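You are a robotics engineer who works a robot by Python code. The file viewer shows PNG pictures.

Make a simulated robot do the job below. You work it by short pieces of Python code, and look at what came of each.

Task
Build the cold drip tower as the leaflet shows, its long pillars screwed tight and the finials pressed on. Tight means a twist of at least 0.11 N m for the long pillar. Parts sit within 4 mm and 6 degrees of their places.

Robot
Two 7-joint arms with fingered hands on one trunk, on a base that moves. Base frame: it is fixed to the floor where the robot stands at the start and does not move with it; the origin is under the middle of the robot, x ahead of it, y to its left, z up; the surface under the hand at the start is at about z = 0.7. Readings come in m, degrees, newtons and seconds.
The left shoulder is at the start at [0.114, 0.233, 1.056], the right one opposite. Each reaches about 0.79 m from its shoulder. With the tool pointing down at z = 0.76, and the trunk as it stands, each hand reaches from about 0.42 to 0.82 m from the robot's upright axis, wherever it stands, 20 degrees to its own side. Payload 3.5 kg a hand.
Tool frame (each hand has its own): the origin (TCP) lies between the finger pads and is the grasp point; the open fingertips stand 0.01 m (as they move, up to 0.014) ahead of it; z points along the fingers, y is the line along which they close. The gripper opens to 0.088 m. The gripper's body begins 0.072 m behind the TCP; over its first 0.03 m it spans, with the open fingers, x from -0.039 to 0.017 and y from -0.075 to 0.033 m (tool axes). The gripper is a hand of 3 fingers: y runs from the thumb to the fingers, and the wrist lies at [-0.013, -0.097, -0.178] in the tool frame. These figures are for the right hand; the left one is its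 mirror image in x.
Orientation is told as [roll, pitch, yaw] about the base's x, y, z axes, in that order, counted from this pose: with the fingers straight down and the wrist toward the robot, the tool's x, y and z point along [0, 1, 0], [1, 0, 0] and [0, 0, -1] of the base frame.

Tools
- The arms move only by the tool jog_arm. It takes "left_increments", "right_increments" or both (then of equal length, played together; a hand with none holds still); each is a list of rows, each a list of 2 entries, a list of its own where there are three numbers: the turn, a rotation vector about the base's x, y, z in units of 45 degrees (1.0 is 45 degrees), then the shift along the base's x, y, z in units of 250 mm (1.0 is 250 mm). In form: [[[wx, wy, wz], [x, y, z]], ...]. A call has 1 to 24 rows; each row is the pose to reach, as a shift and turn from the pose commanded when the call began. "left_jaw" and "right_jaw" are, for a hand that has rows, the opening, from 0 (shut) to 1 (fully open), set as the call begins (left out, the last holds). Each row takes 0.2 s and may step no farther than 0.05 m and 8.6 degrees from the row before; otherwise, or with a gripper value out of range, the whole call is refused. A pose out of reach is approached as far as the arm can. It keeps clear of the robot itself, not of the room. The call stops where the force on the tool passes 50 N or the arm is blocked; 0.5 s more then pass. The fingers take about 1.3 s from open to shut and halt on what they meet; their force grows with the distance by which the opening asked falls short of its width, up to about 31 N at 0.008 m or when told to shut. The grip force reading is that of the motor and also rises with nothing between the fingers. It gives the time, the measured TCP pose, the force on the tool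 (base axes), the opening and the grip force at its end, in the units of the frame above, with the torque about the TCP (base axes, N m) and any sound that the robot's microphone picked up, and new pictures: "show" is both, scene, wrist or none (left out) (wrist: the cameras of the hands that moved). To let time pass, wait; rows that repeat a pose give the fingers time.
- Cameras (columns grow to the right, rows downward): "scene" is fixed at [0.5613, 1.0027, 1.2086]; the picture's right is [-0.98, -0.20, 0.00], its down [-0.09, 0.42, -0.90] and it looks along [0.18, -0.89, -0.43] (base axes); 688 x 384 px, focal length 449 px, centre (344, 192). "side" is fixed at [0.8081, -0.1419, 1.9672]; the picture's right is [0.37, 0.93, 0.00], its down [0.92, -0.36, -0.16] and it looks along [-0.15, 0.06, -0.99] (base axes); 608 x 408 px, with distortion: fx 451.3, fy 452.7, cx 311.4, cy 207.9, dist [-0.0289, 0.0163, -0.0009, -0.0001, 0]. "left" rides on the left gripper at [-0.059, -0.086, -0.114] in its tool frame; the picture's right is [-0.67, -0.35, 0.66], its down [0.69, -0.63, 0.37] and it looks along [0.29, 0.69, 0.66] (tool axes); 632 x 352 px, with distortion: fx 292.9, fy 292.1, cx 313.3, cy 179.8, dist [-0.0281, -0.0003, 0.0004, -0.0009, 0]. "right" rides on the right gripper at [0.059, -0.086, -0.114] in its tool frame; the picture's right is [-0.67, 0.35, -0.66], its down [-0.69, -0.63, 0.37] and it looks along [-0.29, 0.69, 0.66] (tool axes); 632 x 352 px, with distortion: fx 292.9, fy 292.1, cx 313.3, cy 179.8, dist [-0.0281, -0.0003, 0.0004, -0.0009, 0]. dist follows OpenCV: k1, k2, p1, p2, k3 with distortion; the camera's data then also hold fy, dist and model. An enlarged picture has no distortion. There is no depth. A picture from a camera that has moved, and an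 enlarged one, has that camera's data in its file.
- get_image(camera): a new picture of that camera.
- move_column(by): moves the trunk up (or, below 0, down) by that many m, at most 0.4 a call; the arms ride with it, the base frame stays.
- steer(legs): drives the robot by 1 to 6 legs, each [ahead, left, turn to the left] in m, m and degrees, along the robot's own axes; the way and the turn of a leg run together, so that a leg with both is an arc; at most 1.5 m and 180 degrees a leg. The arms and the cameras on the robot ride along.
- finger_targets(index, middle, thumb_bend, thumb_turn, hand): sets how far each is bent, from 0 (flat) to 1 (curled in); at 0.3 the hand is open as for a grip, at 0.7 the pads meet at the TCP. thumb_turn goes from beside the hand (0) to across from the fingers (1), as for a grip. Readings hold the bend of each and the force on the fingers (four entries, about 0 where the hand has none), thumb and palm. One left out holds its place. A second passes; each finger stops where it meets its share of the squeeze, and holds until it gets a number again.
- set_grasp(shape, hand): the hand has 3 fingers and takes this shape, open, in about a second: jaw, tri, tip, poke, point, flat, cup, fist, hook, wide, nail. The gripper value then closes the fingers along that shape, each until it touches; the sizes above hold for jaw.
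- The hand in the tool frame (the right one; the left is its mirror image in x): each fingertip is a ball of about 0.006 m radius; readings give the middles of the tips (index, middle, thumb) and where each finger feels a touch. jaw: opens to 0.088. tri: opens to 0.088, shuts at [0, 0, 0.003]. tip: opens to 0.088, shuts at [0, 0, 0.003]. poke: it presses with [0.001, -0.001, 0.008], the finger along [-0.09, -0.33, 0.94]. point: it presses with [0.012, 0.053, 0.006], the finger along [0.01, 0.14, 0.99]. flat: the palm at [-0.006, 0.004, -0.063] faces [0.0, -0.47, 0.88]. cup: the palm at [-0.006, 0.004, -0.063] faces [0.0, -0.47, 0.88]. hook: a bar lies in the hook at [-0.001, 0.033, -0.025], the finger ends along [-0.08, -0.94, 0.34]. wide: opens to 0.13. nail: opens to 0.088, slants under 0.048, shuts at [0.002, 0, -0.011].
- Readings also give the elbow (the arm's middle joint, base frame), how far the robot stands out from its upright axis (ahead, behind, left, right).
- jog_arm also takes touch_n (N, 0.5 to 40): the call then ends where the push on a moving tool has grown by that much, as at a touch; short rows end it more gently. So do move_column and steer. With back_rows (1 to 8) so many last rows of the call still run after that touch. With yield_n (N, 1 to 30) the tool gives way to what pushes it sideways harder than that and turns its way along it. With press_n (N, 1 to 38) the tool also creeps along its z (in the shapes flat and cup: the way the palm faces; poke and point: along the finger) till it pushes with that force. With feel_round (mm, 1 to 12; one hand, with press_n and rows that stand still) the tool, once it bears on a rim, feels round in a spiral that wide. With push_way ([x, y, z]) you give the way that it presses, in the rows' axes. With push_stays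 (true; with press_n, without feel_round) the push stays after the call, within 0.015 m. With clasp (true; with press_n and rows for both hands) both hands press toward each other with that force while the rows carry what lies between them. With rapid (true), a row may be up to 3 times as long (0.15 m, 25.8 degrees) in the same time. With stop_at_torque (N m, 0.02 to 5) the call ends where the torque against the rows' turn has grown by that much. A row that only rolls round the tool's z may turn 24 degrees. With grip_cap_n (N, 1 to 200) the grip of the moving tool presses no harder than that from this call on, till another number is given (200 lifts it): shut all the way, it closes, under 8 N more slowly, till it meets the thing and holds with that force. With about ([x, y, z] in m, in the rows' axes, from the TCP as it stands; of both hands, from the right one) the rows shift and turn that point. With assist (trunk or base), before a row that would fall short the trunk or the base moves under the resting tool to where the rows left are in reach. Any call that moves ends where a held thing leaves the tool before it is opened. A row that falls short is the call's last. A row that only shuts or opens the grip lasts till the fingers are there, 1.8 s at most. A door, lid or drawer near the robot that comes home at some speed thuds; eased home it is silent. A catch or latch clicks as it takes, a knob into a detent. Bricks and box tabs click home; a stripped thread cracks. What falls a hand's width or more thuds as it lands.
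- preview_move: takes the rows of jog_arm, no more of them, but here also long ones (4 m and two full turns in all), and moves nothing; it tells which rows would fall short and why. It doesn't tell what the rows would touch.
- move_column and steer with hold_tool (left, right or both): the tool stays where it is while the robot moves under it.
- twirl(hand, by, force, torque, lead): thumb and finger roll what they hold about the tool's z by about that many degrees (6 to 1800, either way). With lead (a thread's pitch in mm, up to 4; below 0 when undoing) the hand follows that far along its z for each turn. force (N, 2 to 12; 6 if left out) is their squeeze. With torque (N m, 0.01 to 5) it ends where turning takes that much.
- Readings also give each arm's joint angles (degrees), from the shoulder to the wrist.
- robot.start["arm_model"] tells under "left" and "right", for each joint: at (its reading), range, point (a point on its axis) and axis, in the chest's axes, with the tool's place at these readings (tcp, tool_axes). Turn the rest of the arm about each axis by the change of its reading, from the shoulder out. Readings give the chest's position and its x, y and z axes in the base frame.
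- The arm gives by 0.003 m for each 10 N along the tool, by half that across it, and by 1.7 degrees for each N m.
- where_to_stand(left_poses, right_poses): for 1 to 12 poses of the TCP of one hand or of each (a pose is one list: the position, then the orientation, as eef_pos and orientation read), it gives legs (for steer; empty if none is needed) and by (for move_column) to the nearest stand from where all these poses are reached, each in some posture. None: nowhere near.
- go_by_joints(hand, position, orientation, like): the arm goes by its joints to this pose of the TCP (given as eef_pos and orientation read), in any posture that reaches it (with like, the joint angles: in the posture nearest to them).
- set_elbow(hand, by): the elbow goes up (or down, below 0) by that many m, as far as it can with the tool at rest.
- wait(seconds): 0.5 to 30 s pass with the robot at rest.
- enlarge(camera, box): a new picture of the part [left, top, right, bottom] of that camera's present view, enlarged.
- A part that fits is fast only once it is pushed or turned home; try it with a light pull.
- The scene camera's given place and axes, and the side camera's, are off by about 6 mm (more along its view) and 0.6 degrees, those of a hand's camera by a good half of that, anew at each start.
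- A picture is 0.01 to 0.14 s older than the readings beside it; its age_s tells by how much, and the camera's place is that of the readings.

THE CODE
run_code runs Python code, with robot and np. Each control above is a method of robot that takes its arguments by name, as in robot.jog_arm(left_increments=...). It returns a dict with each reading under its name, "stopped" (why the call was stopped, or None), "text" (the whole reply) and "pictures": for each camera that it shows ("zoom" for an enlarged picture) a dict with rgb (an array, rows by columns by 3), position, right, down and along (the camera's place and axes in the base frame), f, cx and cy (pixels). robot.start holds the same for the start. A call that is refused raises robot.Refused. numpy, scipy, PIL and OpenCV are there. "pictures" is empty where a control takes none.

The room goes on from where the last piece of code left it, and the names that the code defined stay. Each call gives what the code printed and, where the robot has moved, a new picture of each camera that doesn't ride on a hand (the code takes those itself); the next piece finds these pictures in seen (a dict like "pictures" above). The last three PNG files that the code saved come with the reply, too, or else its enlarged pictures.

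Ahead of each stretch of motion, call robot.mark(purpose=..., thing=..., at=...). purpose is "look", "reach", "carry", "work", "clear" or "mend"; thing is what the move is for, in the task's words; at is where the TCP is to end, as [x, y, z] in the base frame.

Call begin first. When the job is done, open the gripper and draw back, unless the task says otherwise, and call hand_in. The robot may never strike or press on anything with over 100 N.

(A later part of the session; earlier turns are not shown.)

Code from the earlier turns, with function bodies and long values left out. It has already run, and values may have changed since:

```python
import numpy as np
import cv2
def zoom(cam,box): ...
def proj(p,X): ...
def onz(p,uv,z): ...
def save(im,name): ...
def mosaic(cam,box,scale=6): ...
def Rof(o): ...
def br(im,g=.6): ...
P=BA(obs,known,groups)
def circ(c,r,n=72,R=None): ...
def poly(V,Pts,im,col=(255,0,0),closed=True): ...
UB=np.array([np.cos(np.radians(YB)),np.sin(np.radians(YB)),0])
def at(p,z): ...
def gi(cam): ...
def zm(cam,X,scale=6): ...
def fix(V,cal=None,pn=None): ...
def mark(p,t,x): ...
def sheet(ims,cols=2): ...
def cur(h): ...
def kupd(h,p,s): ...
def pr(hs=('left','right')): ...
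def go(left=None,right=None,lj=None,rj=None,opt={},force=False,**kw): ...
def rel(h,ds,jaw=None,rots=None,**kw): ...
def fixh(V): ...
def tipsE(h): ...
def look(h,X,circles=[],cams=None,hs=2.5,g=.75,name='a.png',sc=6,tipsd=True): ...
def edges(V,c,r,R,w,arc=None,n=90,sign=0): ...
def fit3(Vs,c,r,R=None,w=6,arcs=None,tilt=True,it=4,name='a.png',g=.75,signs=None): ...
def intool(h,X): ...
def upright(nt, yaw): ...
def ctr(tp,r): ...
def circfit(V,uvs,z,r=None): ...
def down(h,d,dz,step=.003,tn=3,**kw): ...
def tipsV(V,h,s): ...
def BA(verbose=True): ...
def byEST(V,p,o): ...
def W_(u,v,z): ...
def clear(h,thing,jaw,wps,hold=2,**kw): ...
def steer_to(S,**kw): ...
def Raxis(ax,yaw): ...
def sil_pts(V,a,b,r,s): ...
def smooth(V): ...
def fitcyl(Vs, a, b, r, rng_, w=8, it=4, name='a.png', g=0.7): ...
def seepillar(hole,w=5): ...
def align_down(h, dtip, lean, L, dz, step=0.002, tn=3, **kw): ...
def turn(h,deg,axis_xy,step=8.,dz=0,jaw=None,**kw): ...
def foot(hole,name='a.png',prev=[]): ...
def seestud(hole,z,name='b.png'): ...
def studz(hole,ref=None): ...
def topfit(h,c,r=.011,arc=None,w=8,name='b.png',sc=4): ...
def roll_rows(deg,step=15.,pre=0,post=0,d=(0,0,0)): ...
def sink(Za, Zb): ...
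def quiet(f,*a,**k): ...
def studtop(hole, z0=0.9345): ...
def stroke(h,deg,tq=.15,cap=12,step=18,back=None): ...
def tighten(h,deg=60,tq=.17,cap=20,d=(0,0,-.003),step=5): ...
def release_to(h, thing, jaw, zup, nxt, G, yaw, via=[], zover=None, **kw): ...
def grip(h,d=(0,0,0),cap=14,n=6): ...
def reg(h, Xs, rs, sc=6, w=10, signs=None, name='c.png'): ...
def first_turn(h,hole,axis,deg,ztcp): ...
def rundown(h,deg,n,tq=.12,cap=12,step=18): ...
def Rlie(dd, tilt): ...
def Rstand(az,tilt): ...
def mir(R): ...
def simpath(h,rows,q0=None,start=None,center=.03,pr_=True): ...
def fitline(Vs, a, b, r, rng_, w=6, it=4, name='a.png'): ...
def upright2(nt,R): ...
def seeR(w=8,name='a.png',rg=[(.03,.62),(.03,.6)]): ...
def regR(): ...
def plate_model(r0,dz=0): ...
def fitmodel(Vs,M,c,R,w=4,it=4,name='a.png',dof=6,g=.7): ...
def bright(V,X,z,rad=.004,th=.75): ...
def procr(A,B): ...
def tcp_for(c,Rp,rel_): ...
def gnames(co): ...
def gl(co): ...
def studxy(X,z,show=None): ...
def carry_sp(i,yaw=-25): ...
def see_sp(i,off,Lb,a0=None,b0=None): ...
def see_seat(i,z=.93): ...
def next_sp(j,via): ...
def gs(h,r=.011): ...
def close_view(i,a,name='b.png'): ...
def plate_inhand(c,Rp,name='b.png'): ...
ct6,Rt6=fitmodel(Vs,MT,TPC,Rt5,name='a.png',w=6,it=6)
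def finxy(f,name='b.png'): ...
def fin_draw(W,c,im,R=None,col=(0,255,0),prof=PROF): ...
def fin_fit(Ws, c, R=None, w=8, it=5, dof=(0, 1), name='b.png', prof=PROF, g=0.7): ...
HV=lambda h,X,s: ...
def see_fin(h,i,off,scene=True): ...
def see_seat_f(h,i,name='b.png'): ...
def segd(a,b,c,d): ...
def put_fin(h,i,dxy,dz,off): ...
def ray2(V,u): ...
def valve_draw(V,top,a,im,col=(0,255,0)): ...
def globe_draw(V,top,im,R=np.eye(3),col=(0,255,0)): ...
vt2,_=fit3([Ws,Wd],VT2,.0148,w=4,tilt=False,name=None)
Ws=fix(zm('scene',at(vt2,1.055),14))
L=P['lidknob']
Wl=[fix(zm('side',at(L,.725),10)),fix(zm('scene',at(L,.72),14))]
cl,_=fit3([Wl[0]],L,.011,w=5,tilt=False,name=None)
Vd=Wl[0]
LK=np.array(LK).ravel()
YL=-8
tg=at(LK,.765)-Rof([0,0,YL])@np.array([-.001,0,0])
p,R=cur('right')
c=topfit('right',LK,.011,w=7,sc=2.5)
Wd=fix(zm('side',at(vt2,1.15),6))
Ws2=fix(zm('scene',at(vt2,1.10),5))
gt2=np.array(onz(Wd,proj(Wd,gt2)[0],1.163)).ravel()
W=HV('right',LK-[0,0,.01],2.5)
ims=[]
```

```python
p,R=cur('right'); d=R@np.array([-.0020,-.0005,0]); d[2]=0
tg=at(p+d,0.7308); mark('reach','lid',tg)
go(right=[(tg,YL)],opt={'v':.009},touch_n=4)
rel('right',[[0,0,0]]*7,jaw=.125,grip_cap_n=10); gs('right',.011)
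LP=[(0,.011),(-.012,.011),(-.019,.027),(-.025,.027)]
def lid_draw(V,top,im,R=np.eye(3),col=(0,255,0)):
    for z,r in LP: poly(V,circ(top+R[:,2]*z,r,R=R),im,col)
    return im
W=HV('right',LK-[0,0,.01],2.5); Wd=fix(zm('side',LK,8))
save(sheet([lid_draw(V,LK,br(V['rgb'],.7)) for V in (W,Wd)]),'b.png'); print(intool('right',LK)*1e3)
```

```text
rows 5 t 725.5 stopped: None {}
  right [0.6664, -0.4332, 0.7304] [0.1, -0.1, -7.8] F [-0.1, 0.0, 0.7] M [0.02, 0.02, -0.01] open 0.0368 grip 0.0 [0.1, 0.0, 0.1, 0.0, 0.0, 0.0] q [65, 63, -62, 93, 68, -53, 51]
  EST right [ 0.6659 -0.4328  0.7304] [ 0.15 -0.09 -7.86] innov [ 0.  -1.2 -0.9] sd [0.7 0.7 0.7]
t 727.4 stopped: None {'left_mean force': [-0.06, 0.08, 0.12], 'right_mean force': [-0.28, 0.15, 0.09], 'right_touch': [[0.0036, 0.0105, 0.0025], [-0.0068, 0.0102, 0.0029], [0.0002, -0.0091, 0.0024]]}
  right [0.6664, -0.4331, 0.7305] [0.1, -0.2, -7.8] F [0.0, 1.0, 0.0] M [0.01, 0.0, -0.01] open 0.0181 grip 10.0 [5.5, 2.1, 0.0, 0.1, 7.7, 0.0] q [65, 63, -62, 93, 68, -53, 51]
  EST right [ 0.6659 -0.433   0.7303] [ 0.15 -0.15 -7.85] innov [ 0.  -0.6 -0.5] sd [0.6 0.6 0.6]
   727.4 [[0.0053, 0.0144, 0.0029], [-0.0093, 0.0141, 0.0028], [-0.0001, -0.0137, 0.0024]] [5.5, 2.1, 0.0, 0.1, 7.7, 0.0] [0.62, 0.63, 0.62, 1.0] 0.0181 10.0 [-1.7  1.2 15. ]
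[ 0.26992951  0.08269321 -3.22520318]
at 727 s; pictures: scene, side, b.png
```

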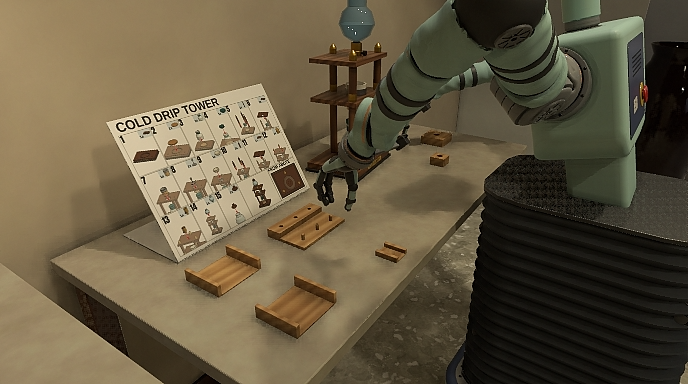

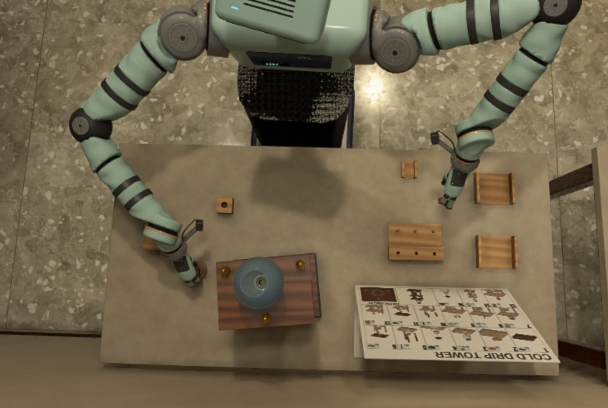

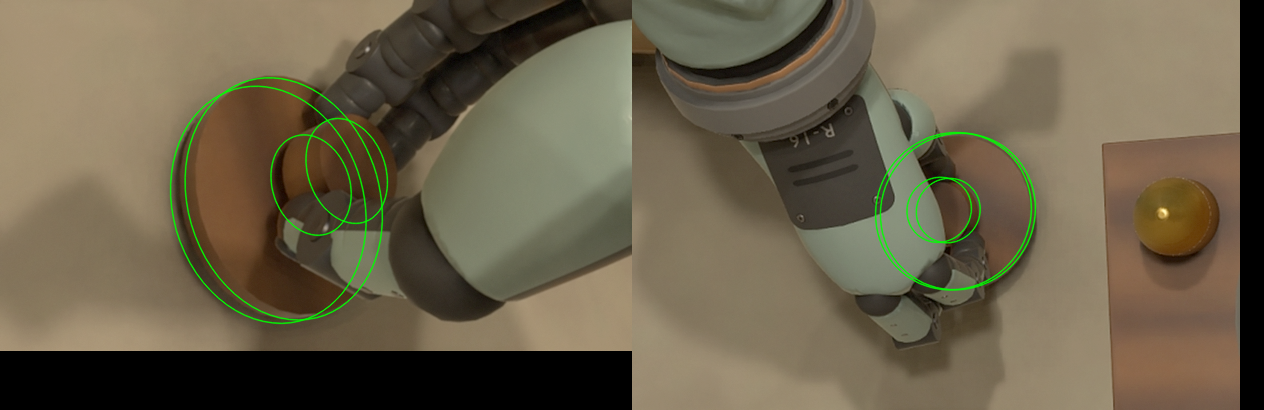

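```python
offL=np.array([-.0007,.0005,-.0032]); GT2=np.array([0.7734,-0.2415,1.165]); YL2=-5
hov=at(GT2,1.165+.0095+.0328)-Rof([0,0,YL2])@offL; print(hov)
p,R=cur('right'); mark('carry','lid',hov)
go(right=[(at(p,1.02),YL,.08),([.685,-.40,1.218],YL,.06),(at(hov,1.216),YL2,.008),(hov,YL2)]); gs('right',.011)
p,R=cur('right'); lt=p+R@offL; print(lt)
W=HV('right',at(GT2,1.175),2.2); Wd=fix(zm('side',at(GT2,1.17),6)); Ws=fix(zm('scene',at(GT2,1.15),8))
ims=[]
for V in (W,Wd,Ws):
    im=lid_draw(V,lt,br(V['rgb'],.7)); poly(V,circ(GT2,.0252),im,(0,255,255)); ims.append(im)
ims.insert(2,br(W['rgb'],.7))
save(sheet(ims),'b.png')
```

```text
[ 0.77296291 -0.24075909  1.2041    ]
rows 21 t 732.7 stopped: None {'right_touch': [[0.0029, 0.0111, 0.0024], [-0.008, 0.0099, 0.002], [-0.0002, -0.0098, 0.0017]]}
  right [0.7736, -0.2423, 1.2045] [0.0, 0.1, -5.3] F [-0.5, -1.0, 0.0] M [0.02, 0.01, -0.01] open 0.0176 grip 9.5 [5.0, 3.4, 0.0, 0.0, 7.4, 0.0] q [131, 34, -61, 48, 118, -108, 60]
  EST right [ 0.7732 -0.2421  1.2043] [-0.03  0.18 -5.36] innov [ 0.4 -2.1  0.3] sd [0.9 0.9 0.9]
   732.7 [[0.0069, 0.0143, 0.0028], [-0.0101, 0.0141, 0.002], [0.001, -0.0126, 0.0023]] [5.0, 3.4, 0.0, 0.0, 7.4, 0.0] [0.63, 0.64, 0.62, 1.0] 0.0176 9.5 [-1.5  2.  14.8]
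[ 0.77367845 -0.24281411  1.20746967]
at 733 s; pictures: scene, side, b.png
```

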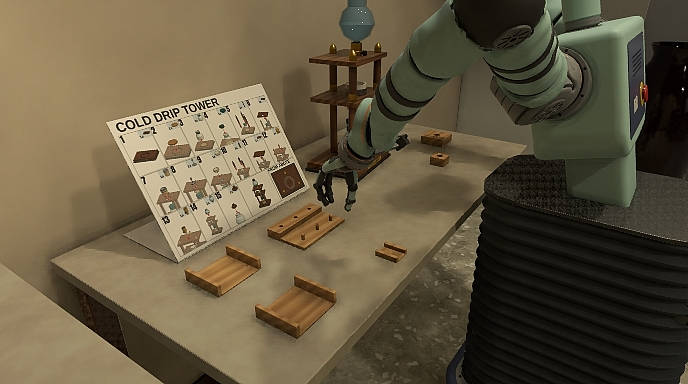

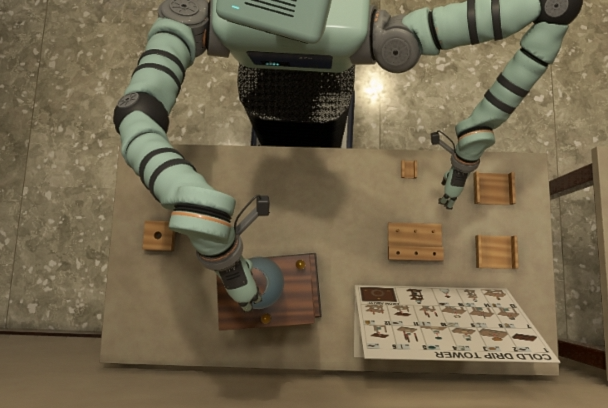

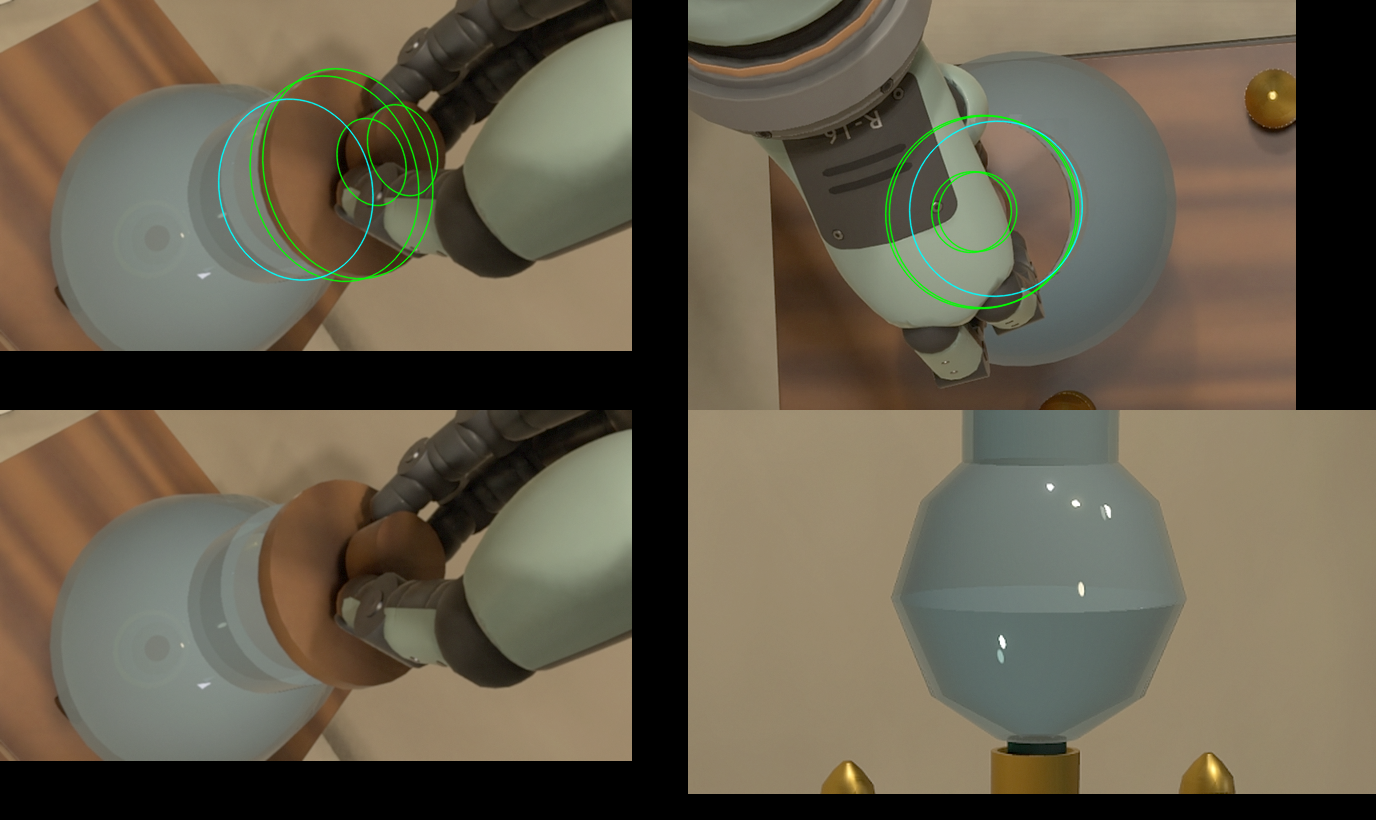

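```python
W3=HV('right',at(GT2,1.178),3)
c1,_=fit3([W3,Wd],lt+[0,-.001,-.0185],.0268,w=6,tilt=False,name='a.png')
c2,_=fit3([W3],GT2,.0252,w=5,tilt=False,name='c.png'); c2=np.array(onz(W3,proj(W3,c2)[0],1.165)).ravel()
print(c1,c2,(c1-c2)*1e3)
```

```text
circle [ 0.7742 -0.2438  1.1895] normal [0. 0. 1.] res 1.11
circle [ 0.774  -0.2405  1.1673] normal [0. 0. 1.] res 0.18
[ 0.77423861 -0.24379828  1.18952715] [ 0.77524595 -0.2415388   1.165     ] [-1.00733798 -2.25948176 24.52714851]
at 733 s; pictures: a.png, c.png
```

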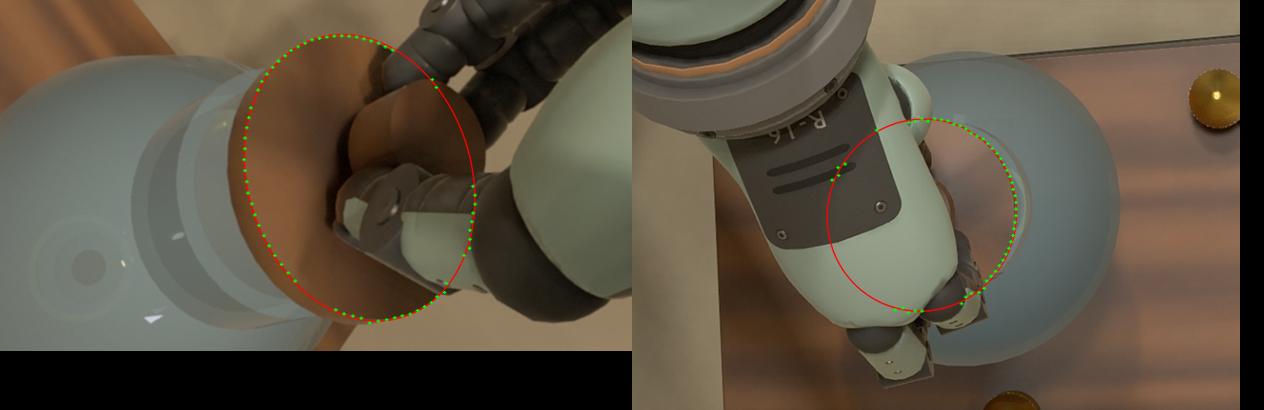

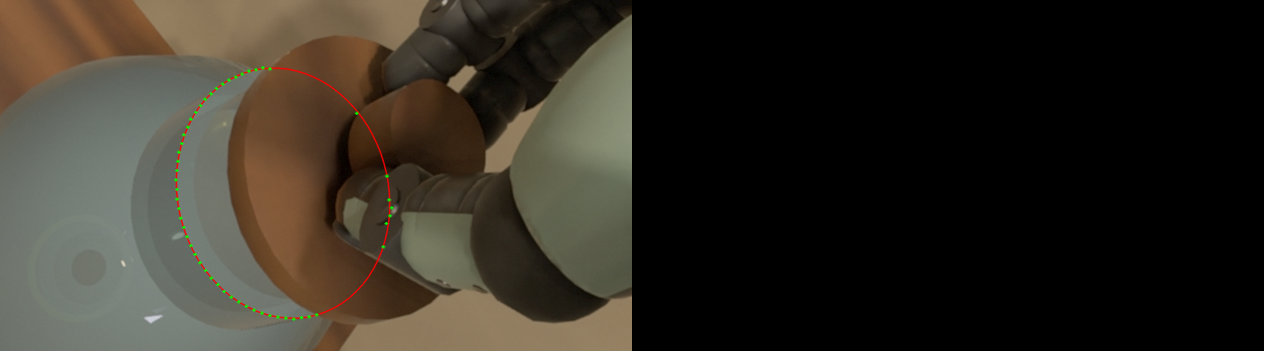

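```python
p,R=cur('right'); mark('carry','lid',p+[.0006,.002,-.0185])
down('right',(.0006,.002),.021,step=.0026,tn=2.5); gs('right',.011)
p,R=cur('right'); lt=p+R@offL; print(lt)
W=HV('right',at(GT2,1.165),2.6); Wd=fix(zm('side',at(GT2,1.17),6))
ims=[]
for V in (W,Wd):
    im=lid_draw(V,at(GT2,1.165+.0245),br(V['rgb'],.7)); poly(V,circ(GT2-[0,0,.0205],.0252),im,(0,255,255)); ims.append(im)
ims.append(br(W['rgb'],.7)); ims.append(br(zoom('scene',[330,0,384,30])['rgb'],.7))
save(sheet(ims),'b.png')
```

```text
t 735.1 stopped: stopped in row 9 (right hand): the force on the tool changed by as much as was asked; the commanded pose now lies on the row's line, as far along as the tool got {'right_touch': [[0.0025, 0.0106, 0.0029], [-0.0074, 0.0096, 0.0022], [0.0005, -0.009, 0.0019]], 'stopped in row 9 (right hand)': "the force on the tool changed by as much as was asked; the commanded pose now lies on the row's line, as far along as the tool got"}
  right [0.773, -0.2395, 1.188] [0.0, 0.2, -5.3] F [0.0, 0.0, 0.9] M [-0.01, -0.01, 0.01] open 0.0177 grip 10.1 [5.3, 3.7, 0.0, 0.1, 7.7, 0.0] q [129, 36, -61, 53, 117, -107, 62]
  EST right [ 0.7735 -0.2402  1.1875] [-0.03  0.24 -5.28] innov [-0.5 -0.2  4.2] sd [0.9 0.9 1.1]
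   735.1 [[0.0064, 0.0124, 0.0033], [-0.0101, 0.0141, 0.002], [0.001, -0.0126, 0.0023]] [5.3, 3.7, 0.0, 0.1, 7.7, 0.0] [0.64, 0.64, 0.62, 1.0] 0.0177 10.1 [-3.1  1.4 14.5]
[ 0.7739786  -0.24094957  1.19065205]
at 735 s; pictures: scene, side, b.png
```

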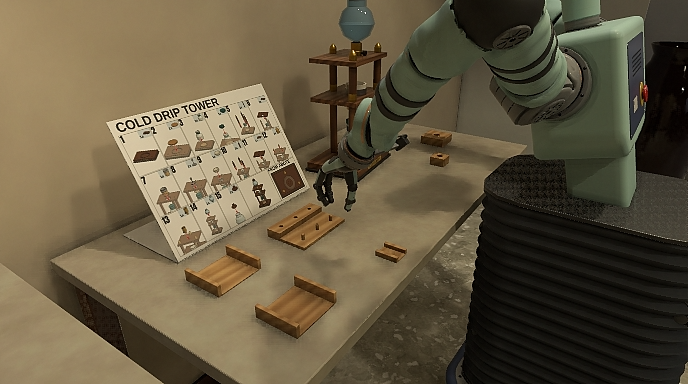

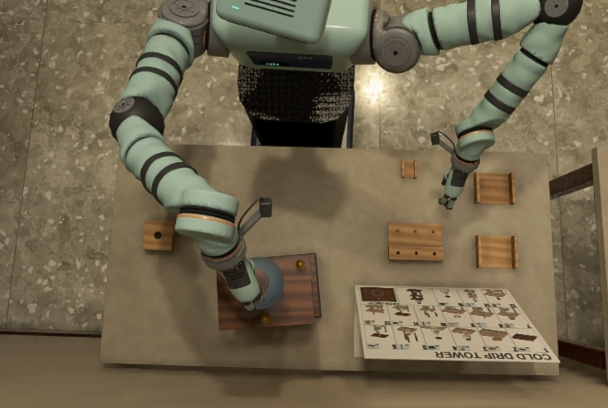

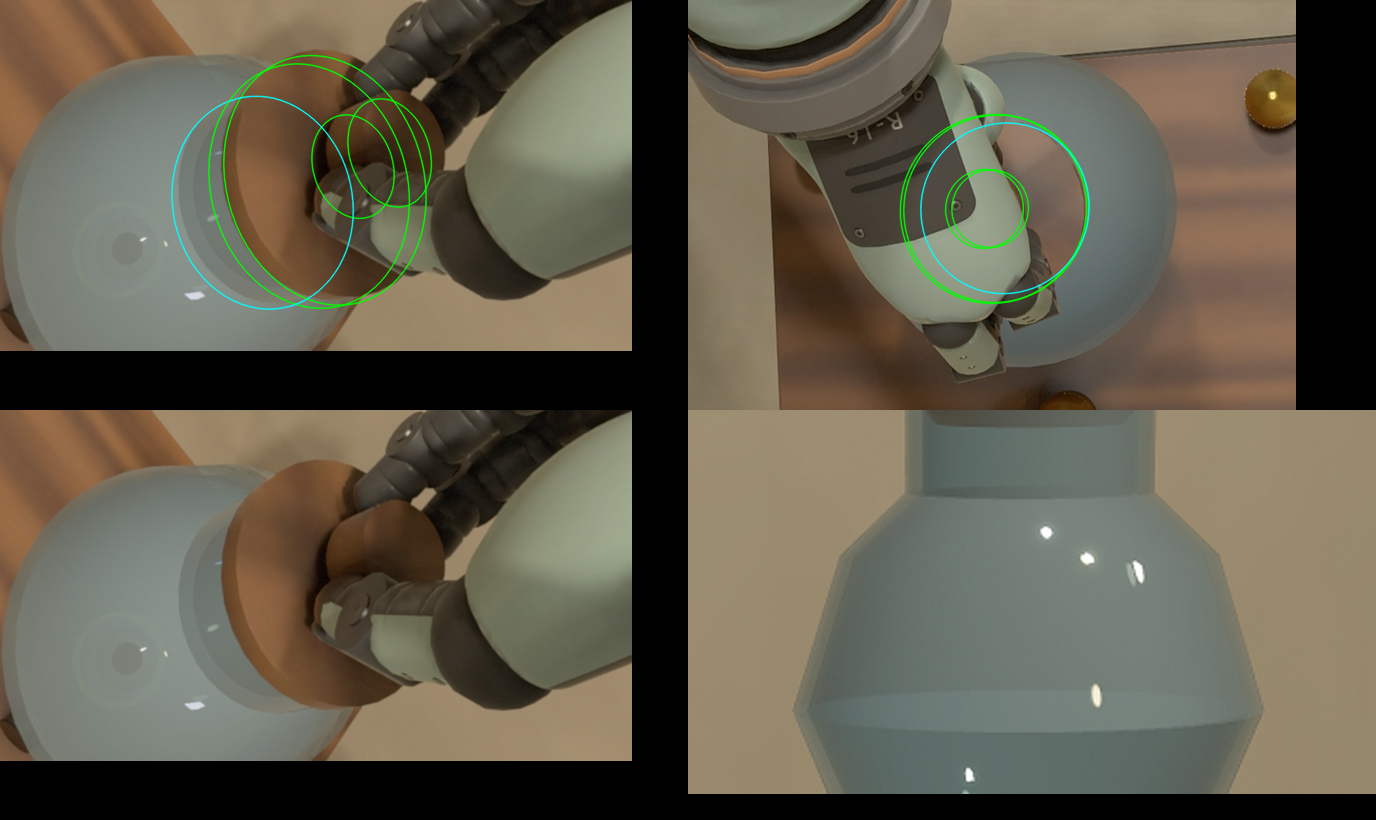

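```python
p,R=cur('right'); end=np.array([.53,-.38,1.13]); mark('clear','lid',end)
rel('right',[[0,0,0],[0,0,0],[0,0,.001],[0,0,.007],[0,0,.018],[0,0,.03]],jaw=.48)
go(right=[([.66,-.30,1.222],YL2,.06),(end,-12)],rj=1.0)
Wd=fix(zm('side',at(GT2,1.17),8))
c1,R1=fit3([Wd],at(GT2,1.172),.0268,w=5,tilt=False,name=None); c1=np.array(onz(Wd,proj(Wd,c1)[0],1.172)).ravel()
c2,_=fit3([Wd],at(GT2,1.1905),.011,w=5,tilt=False,name=None); c2=np.array(onz(Wd,proj(Wd,c2)[0],1.1905)).ravel(); print(c1,c2)
save(sheet([lid_draw(Wd,c2,br(Wd['rgb'],.7)),br(fix(zm('side',at(ct6,1.02),3))['rgb'],.7)]),'a.png')
Vm=mosaic('scene',[295,0,400,185],6); save(br(Vm['rgb'],.7),'b.png')
```

```text
t 738.0 stopped: None {}
  right [0.7743, -0.2403, 1.2176] [0.1, 0.2, -5.3] F [0.1, -0.3, 0.2] M [0.01, 0.01, 0.01] open 0.0416 grip 0.0 [0.1, 0.0, 0.1, 0.0, 0.1, 0.0] q [133, 32, -60, 43, 118, -110, 58]
  EST right [ 0.7736 -0.2403  1.217 ] [ 0.04  0.25 -5.33] innov [ 0.2 -0.1 -0.8] sd [0.7 0.7 0.8]
rows 12 t 741.5 stopped: None {}
  right [0.5308, -0.3793, 1.1293] [0.0, -0.3, -11.9] F [0.6, -0.6, 0.3] M [0.02, -0.02, 0.02] open 0.0815 grip 0.1 [0.1, 0.0, 0.0, 0.0, 0.0, 0.1] q [112, 92, -54, 115, 132, -104, 74]
  EST right [ 0.5302 -0.3797  1.1295] [ -0.05  -0.2  -11.88] innov [ 0.5  0.7 -1.1] sd [0.8 0.8 0.8]
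circle [ 0.7737 -0.2418  1.1745] normal [0. 0. 1.] res 0.26
circle [ 0.7734 -0.2426  1.1889] normal [0. 0. 1.] res 0.23
[ 0.77359914 -0.24212062  1.172     ] [ 0.77348092 -0.24238244  1.1905    ]
at 746 s; pictures: scene, side, a.png, b.png
```

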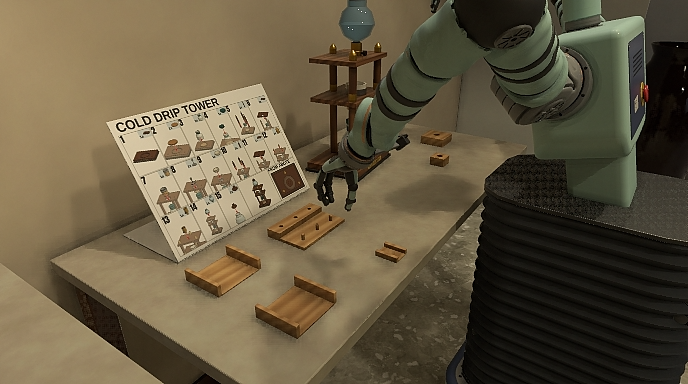

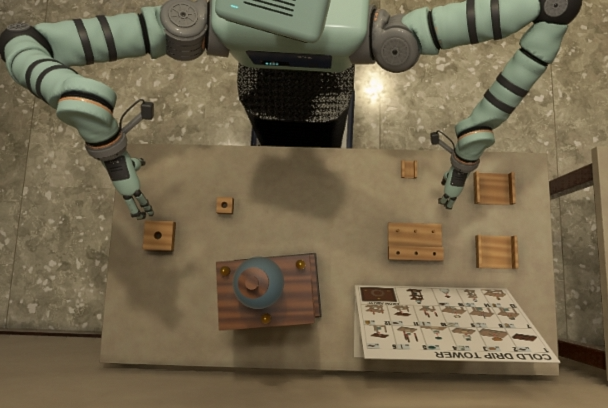

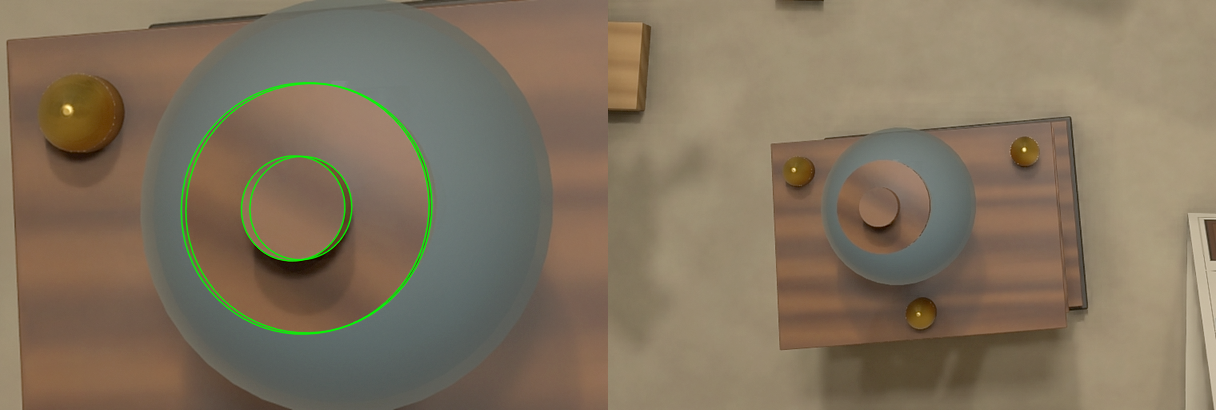

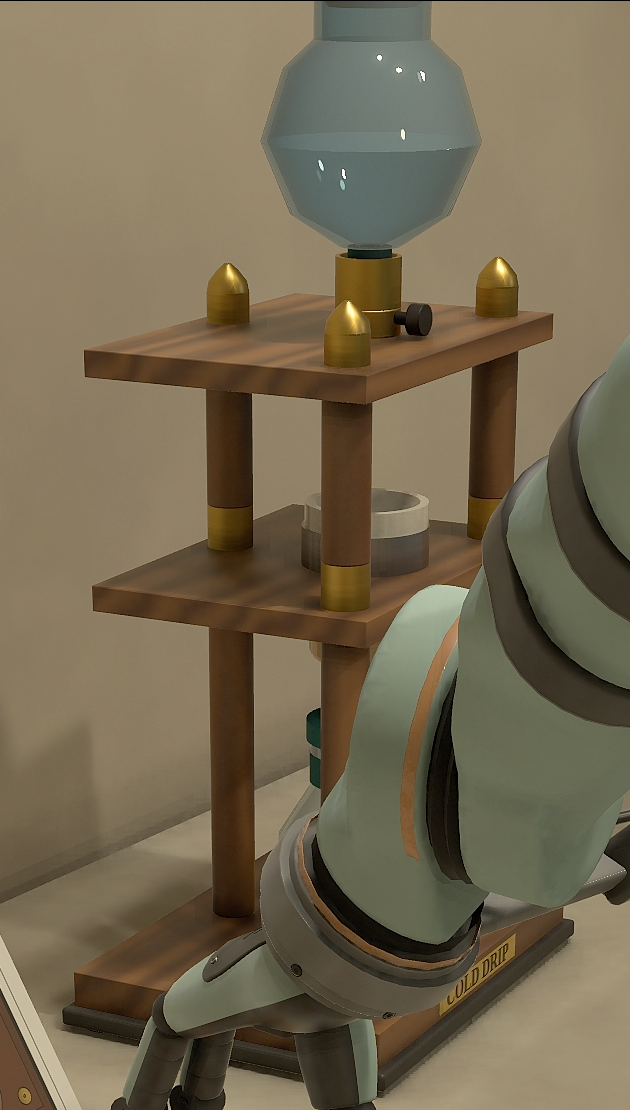

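```python
a=gi('right')['rgb']; W=HV('right',at(ct6,.86),1.7); b=gi('left')['rgb']
save(sheet([br(a,.7),cv2.resize(br(W['rgb'],.6),None,fx=1,fy=1),br(b,.7)]),'a.png'); pr()
```

```text
t 741.5 stopped: None {}
  left [0.7206, 0.2514, 0.821] [-0.1, 0.4, -28.4] F [-0.1, 0.2, 0.1] M [-0.01, 0.0, -0.01] open 0.0334 grip 0.1 [0.0, 0.0, 0.1, 0.0, 0.0, 0.1] q [56, 126, -77, 139, 49, -25, 75]
  right [0.5308, -0.3793, 1.1293] [0.0, -0.3, -11.9] F [0.6, -0.6, 0.3] M [0.02, -0.02, 0.02] open 0.0815 grip 0.1 [0.1, 0.0, 0.0, 0.0, 0.0, 0.1] q [112, 92, -54, 115, 132, -104, 74]
at 749 s; pictures: a.png
```

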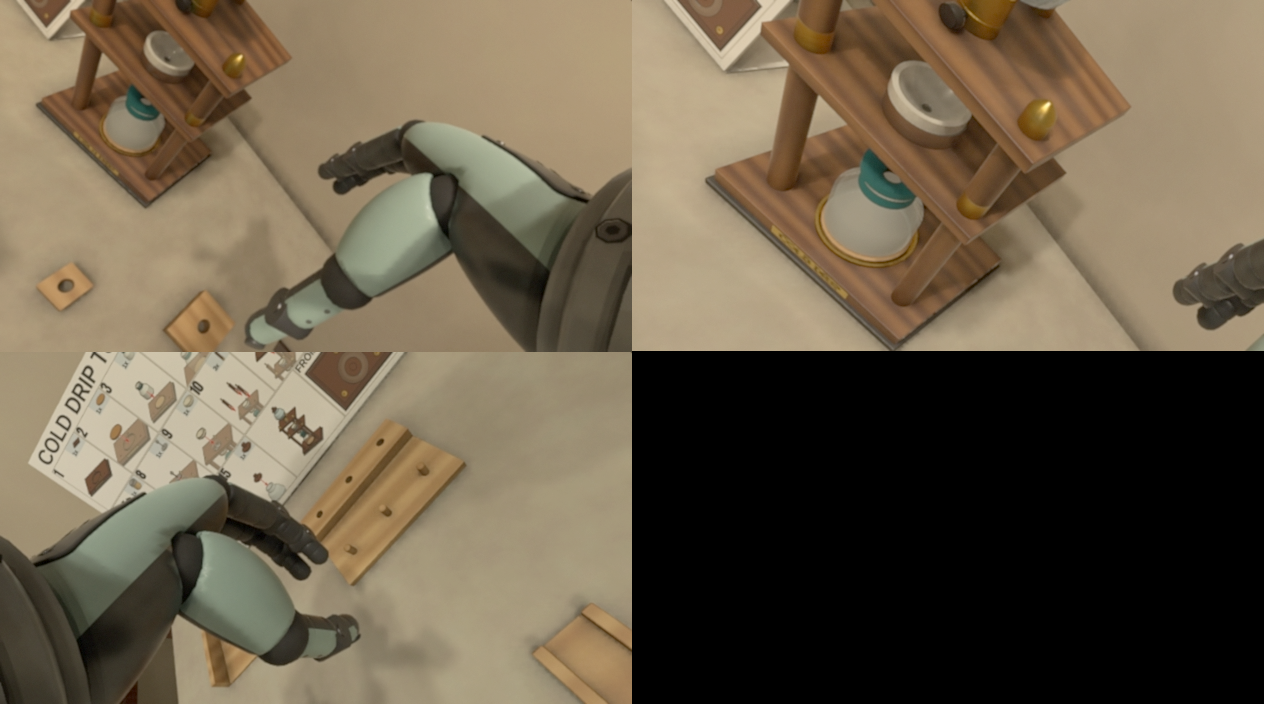

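Request:
hand_in()

```text
Handed in.
```

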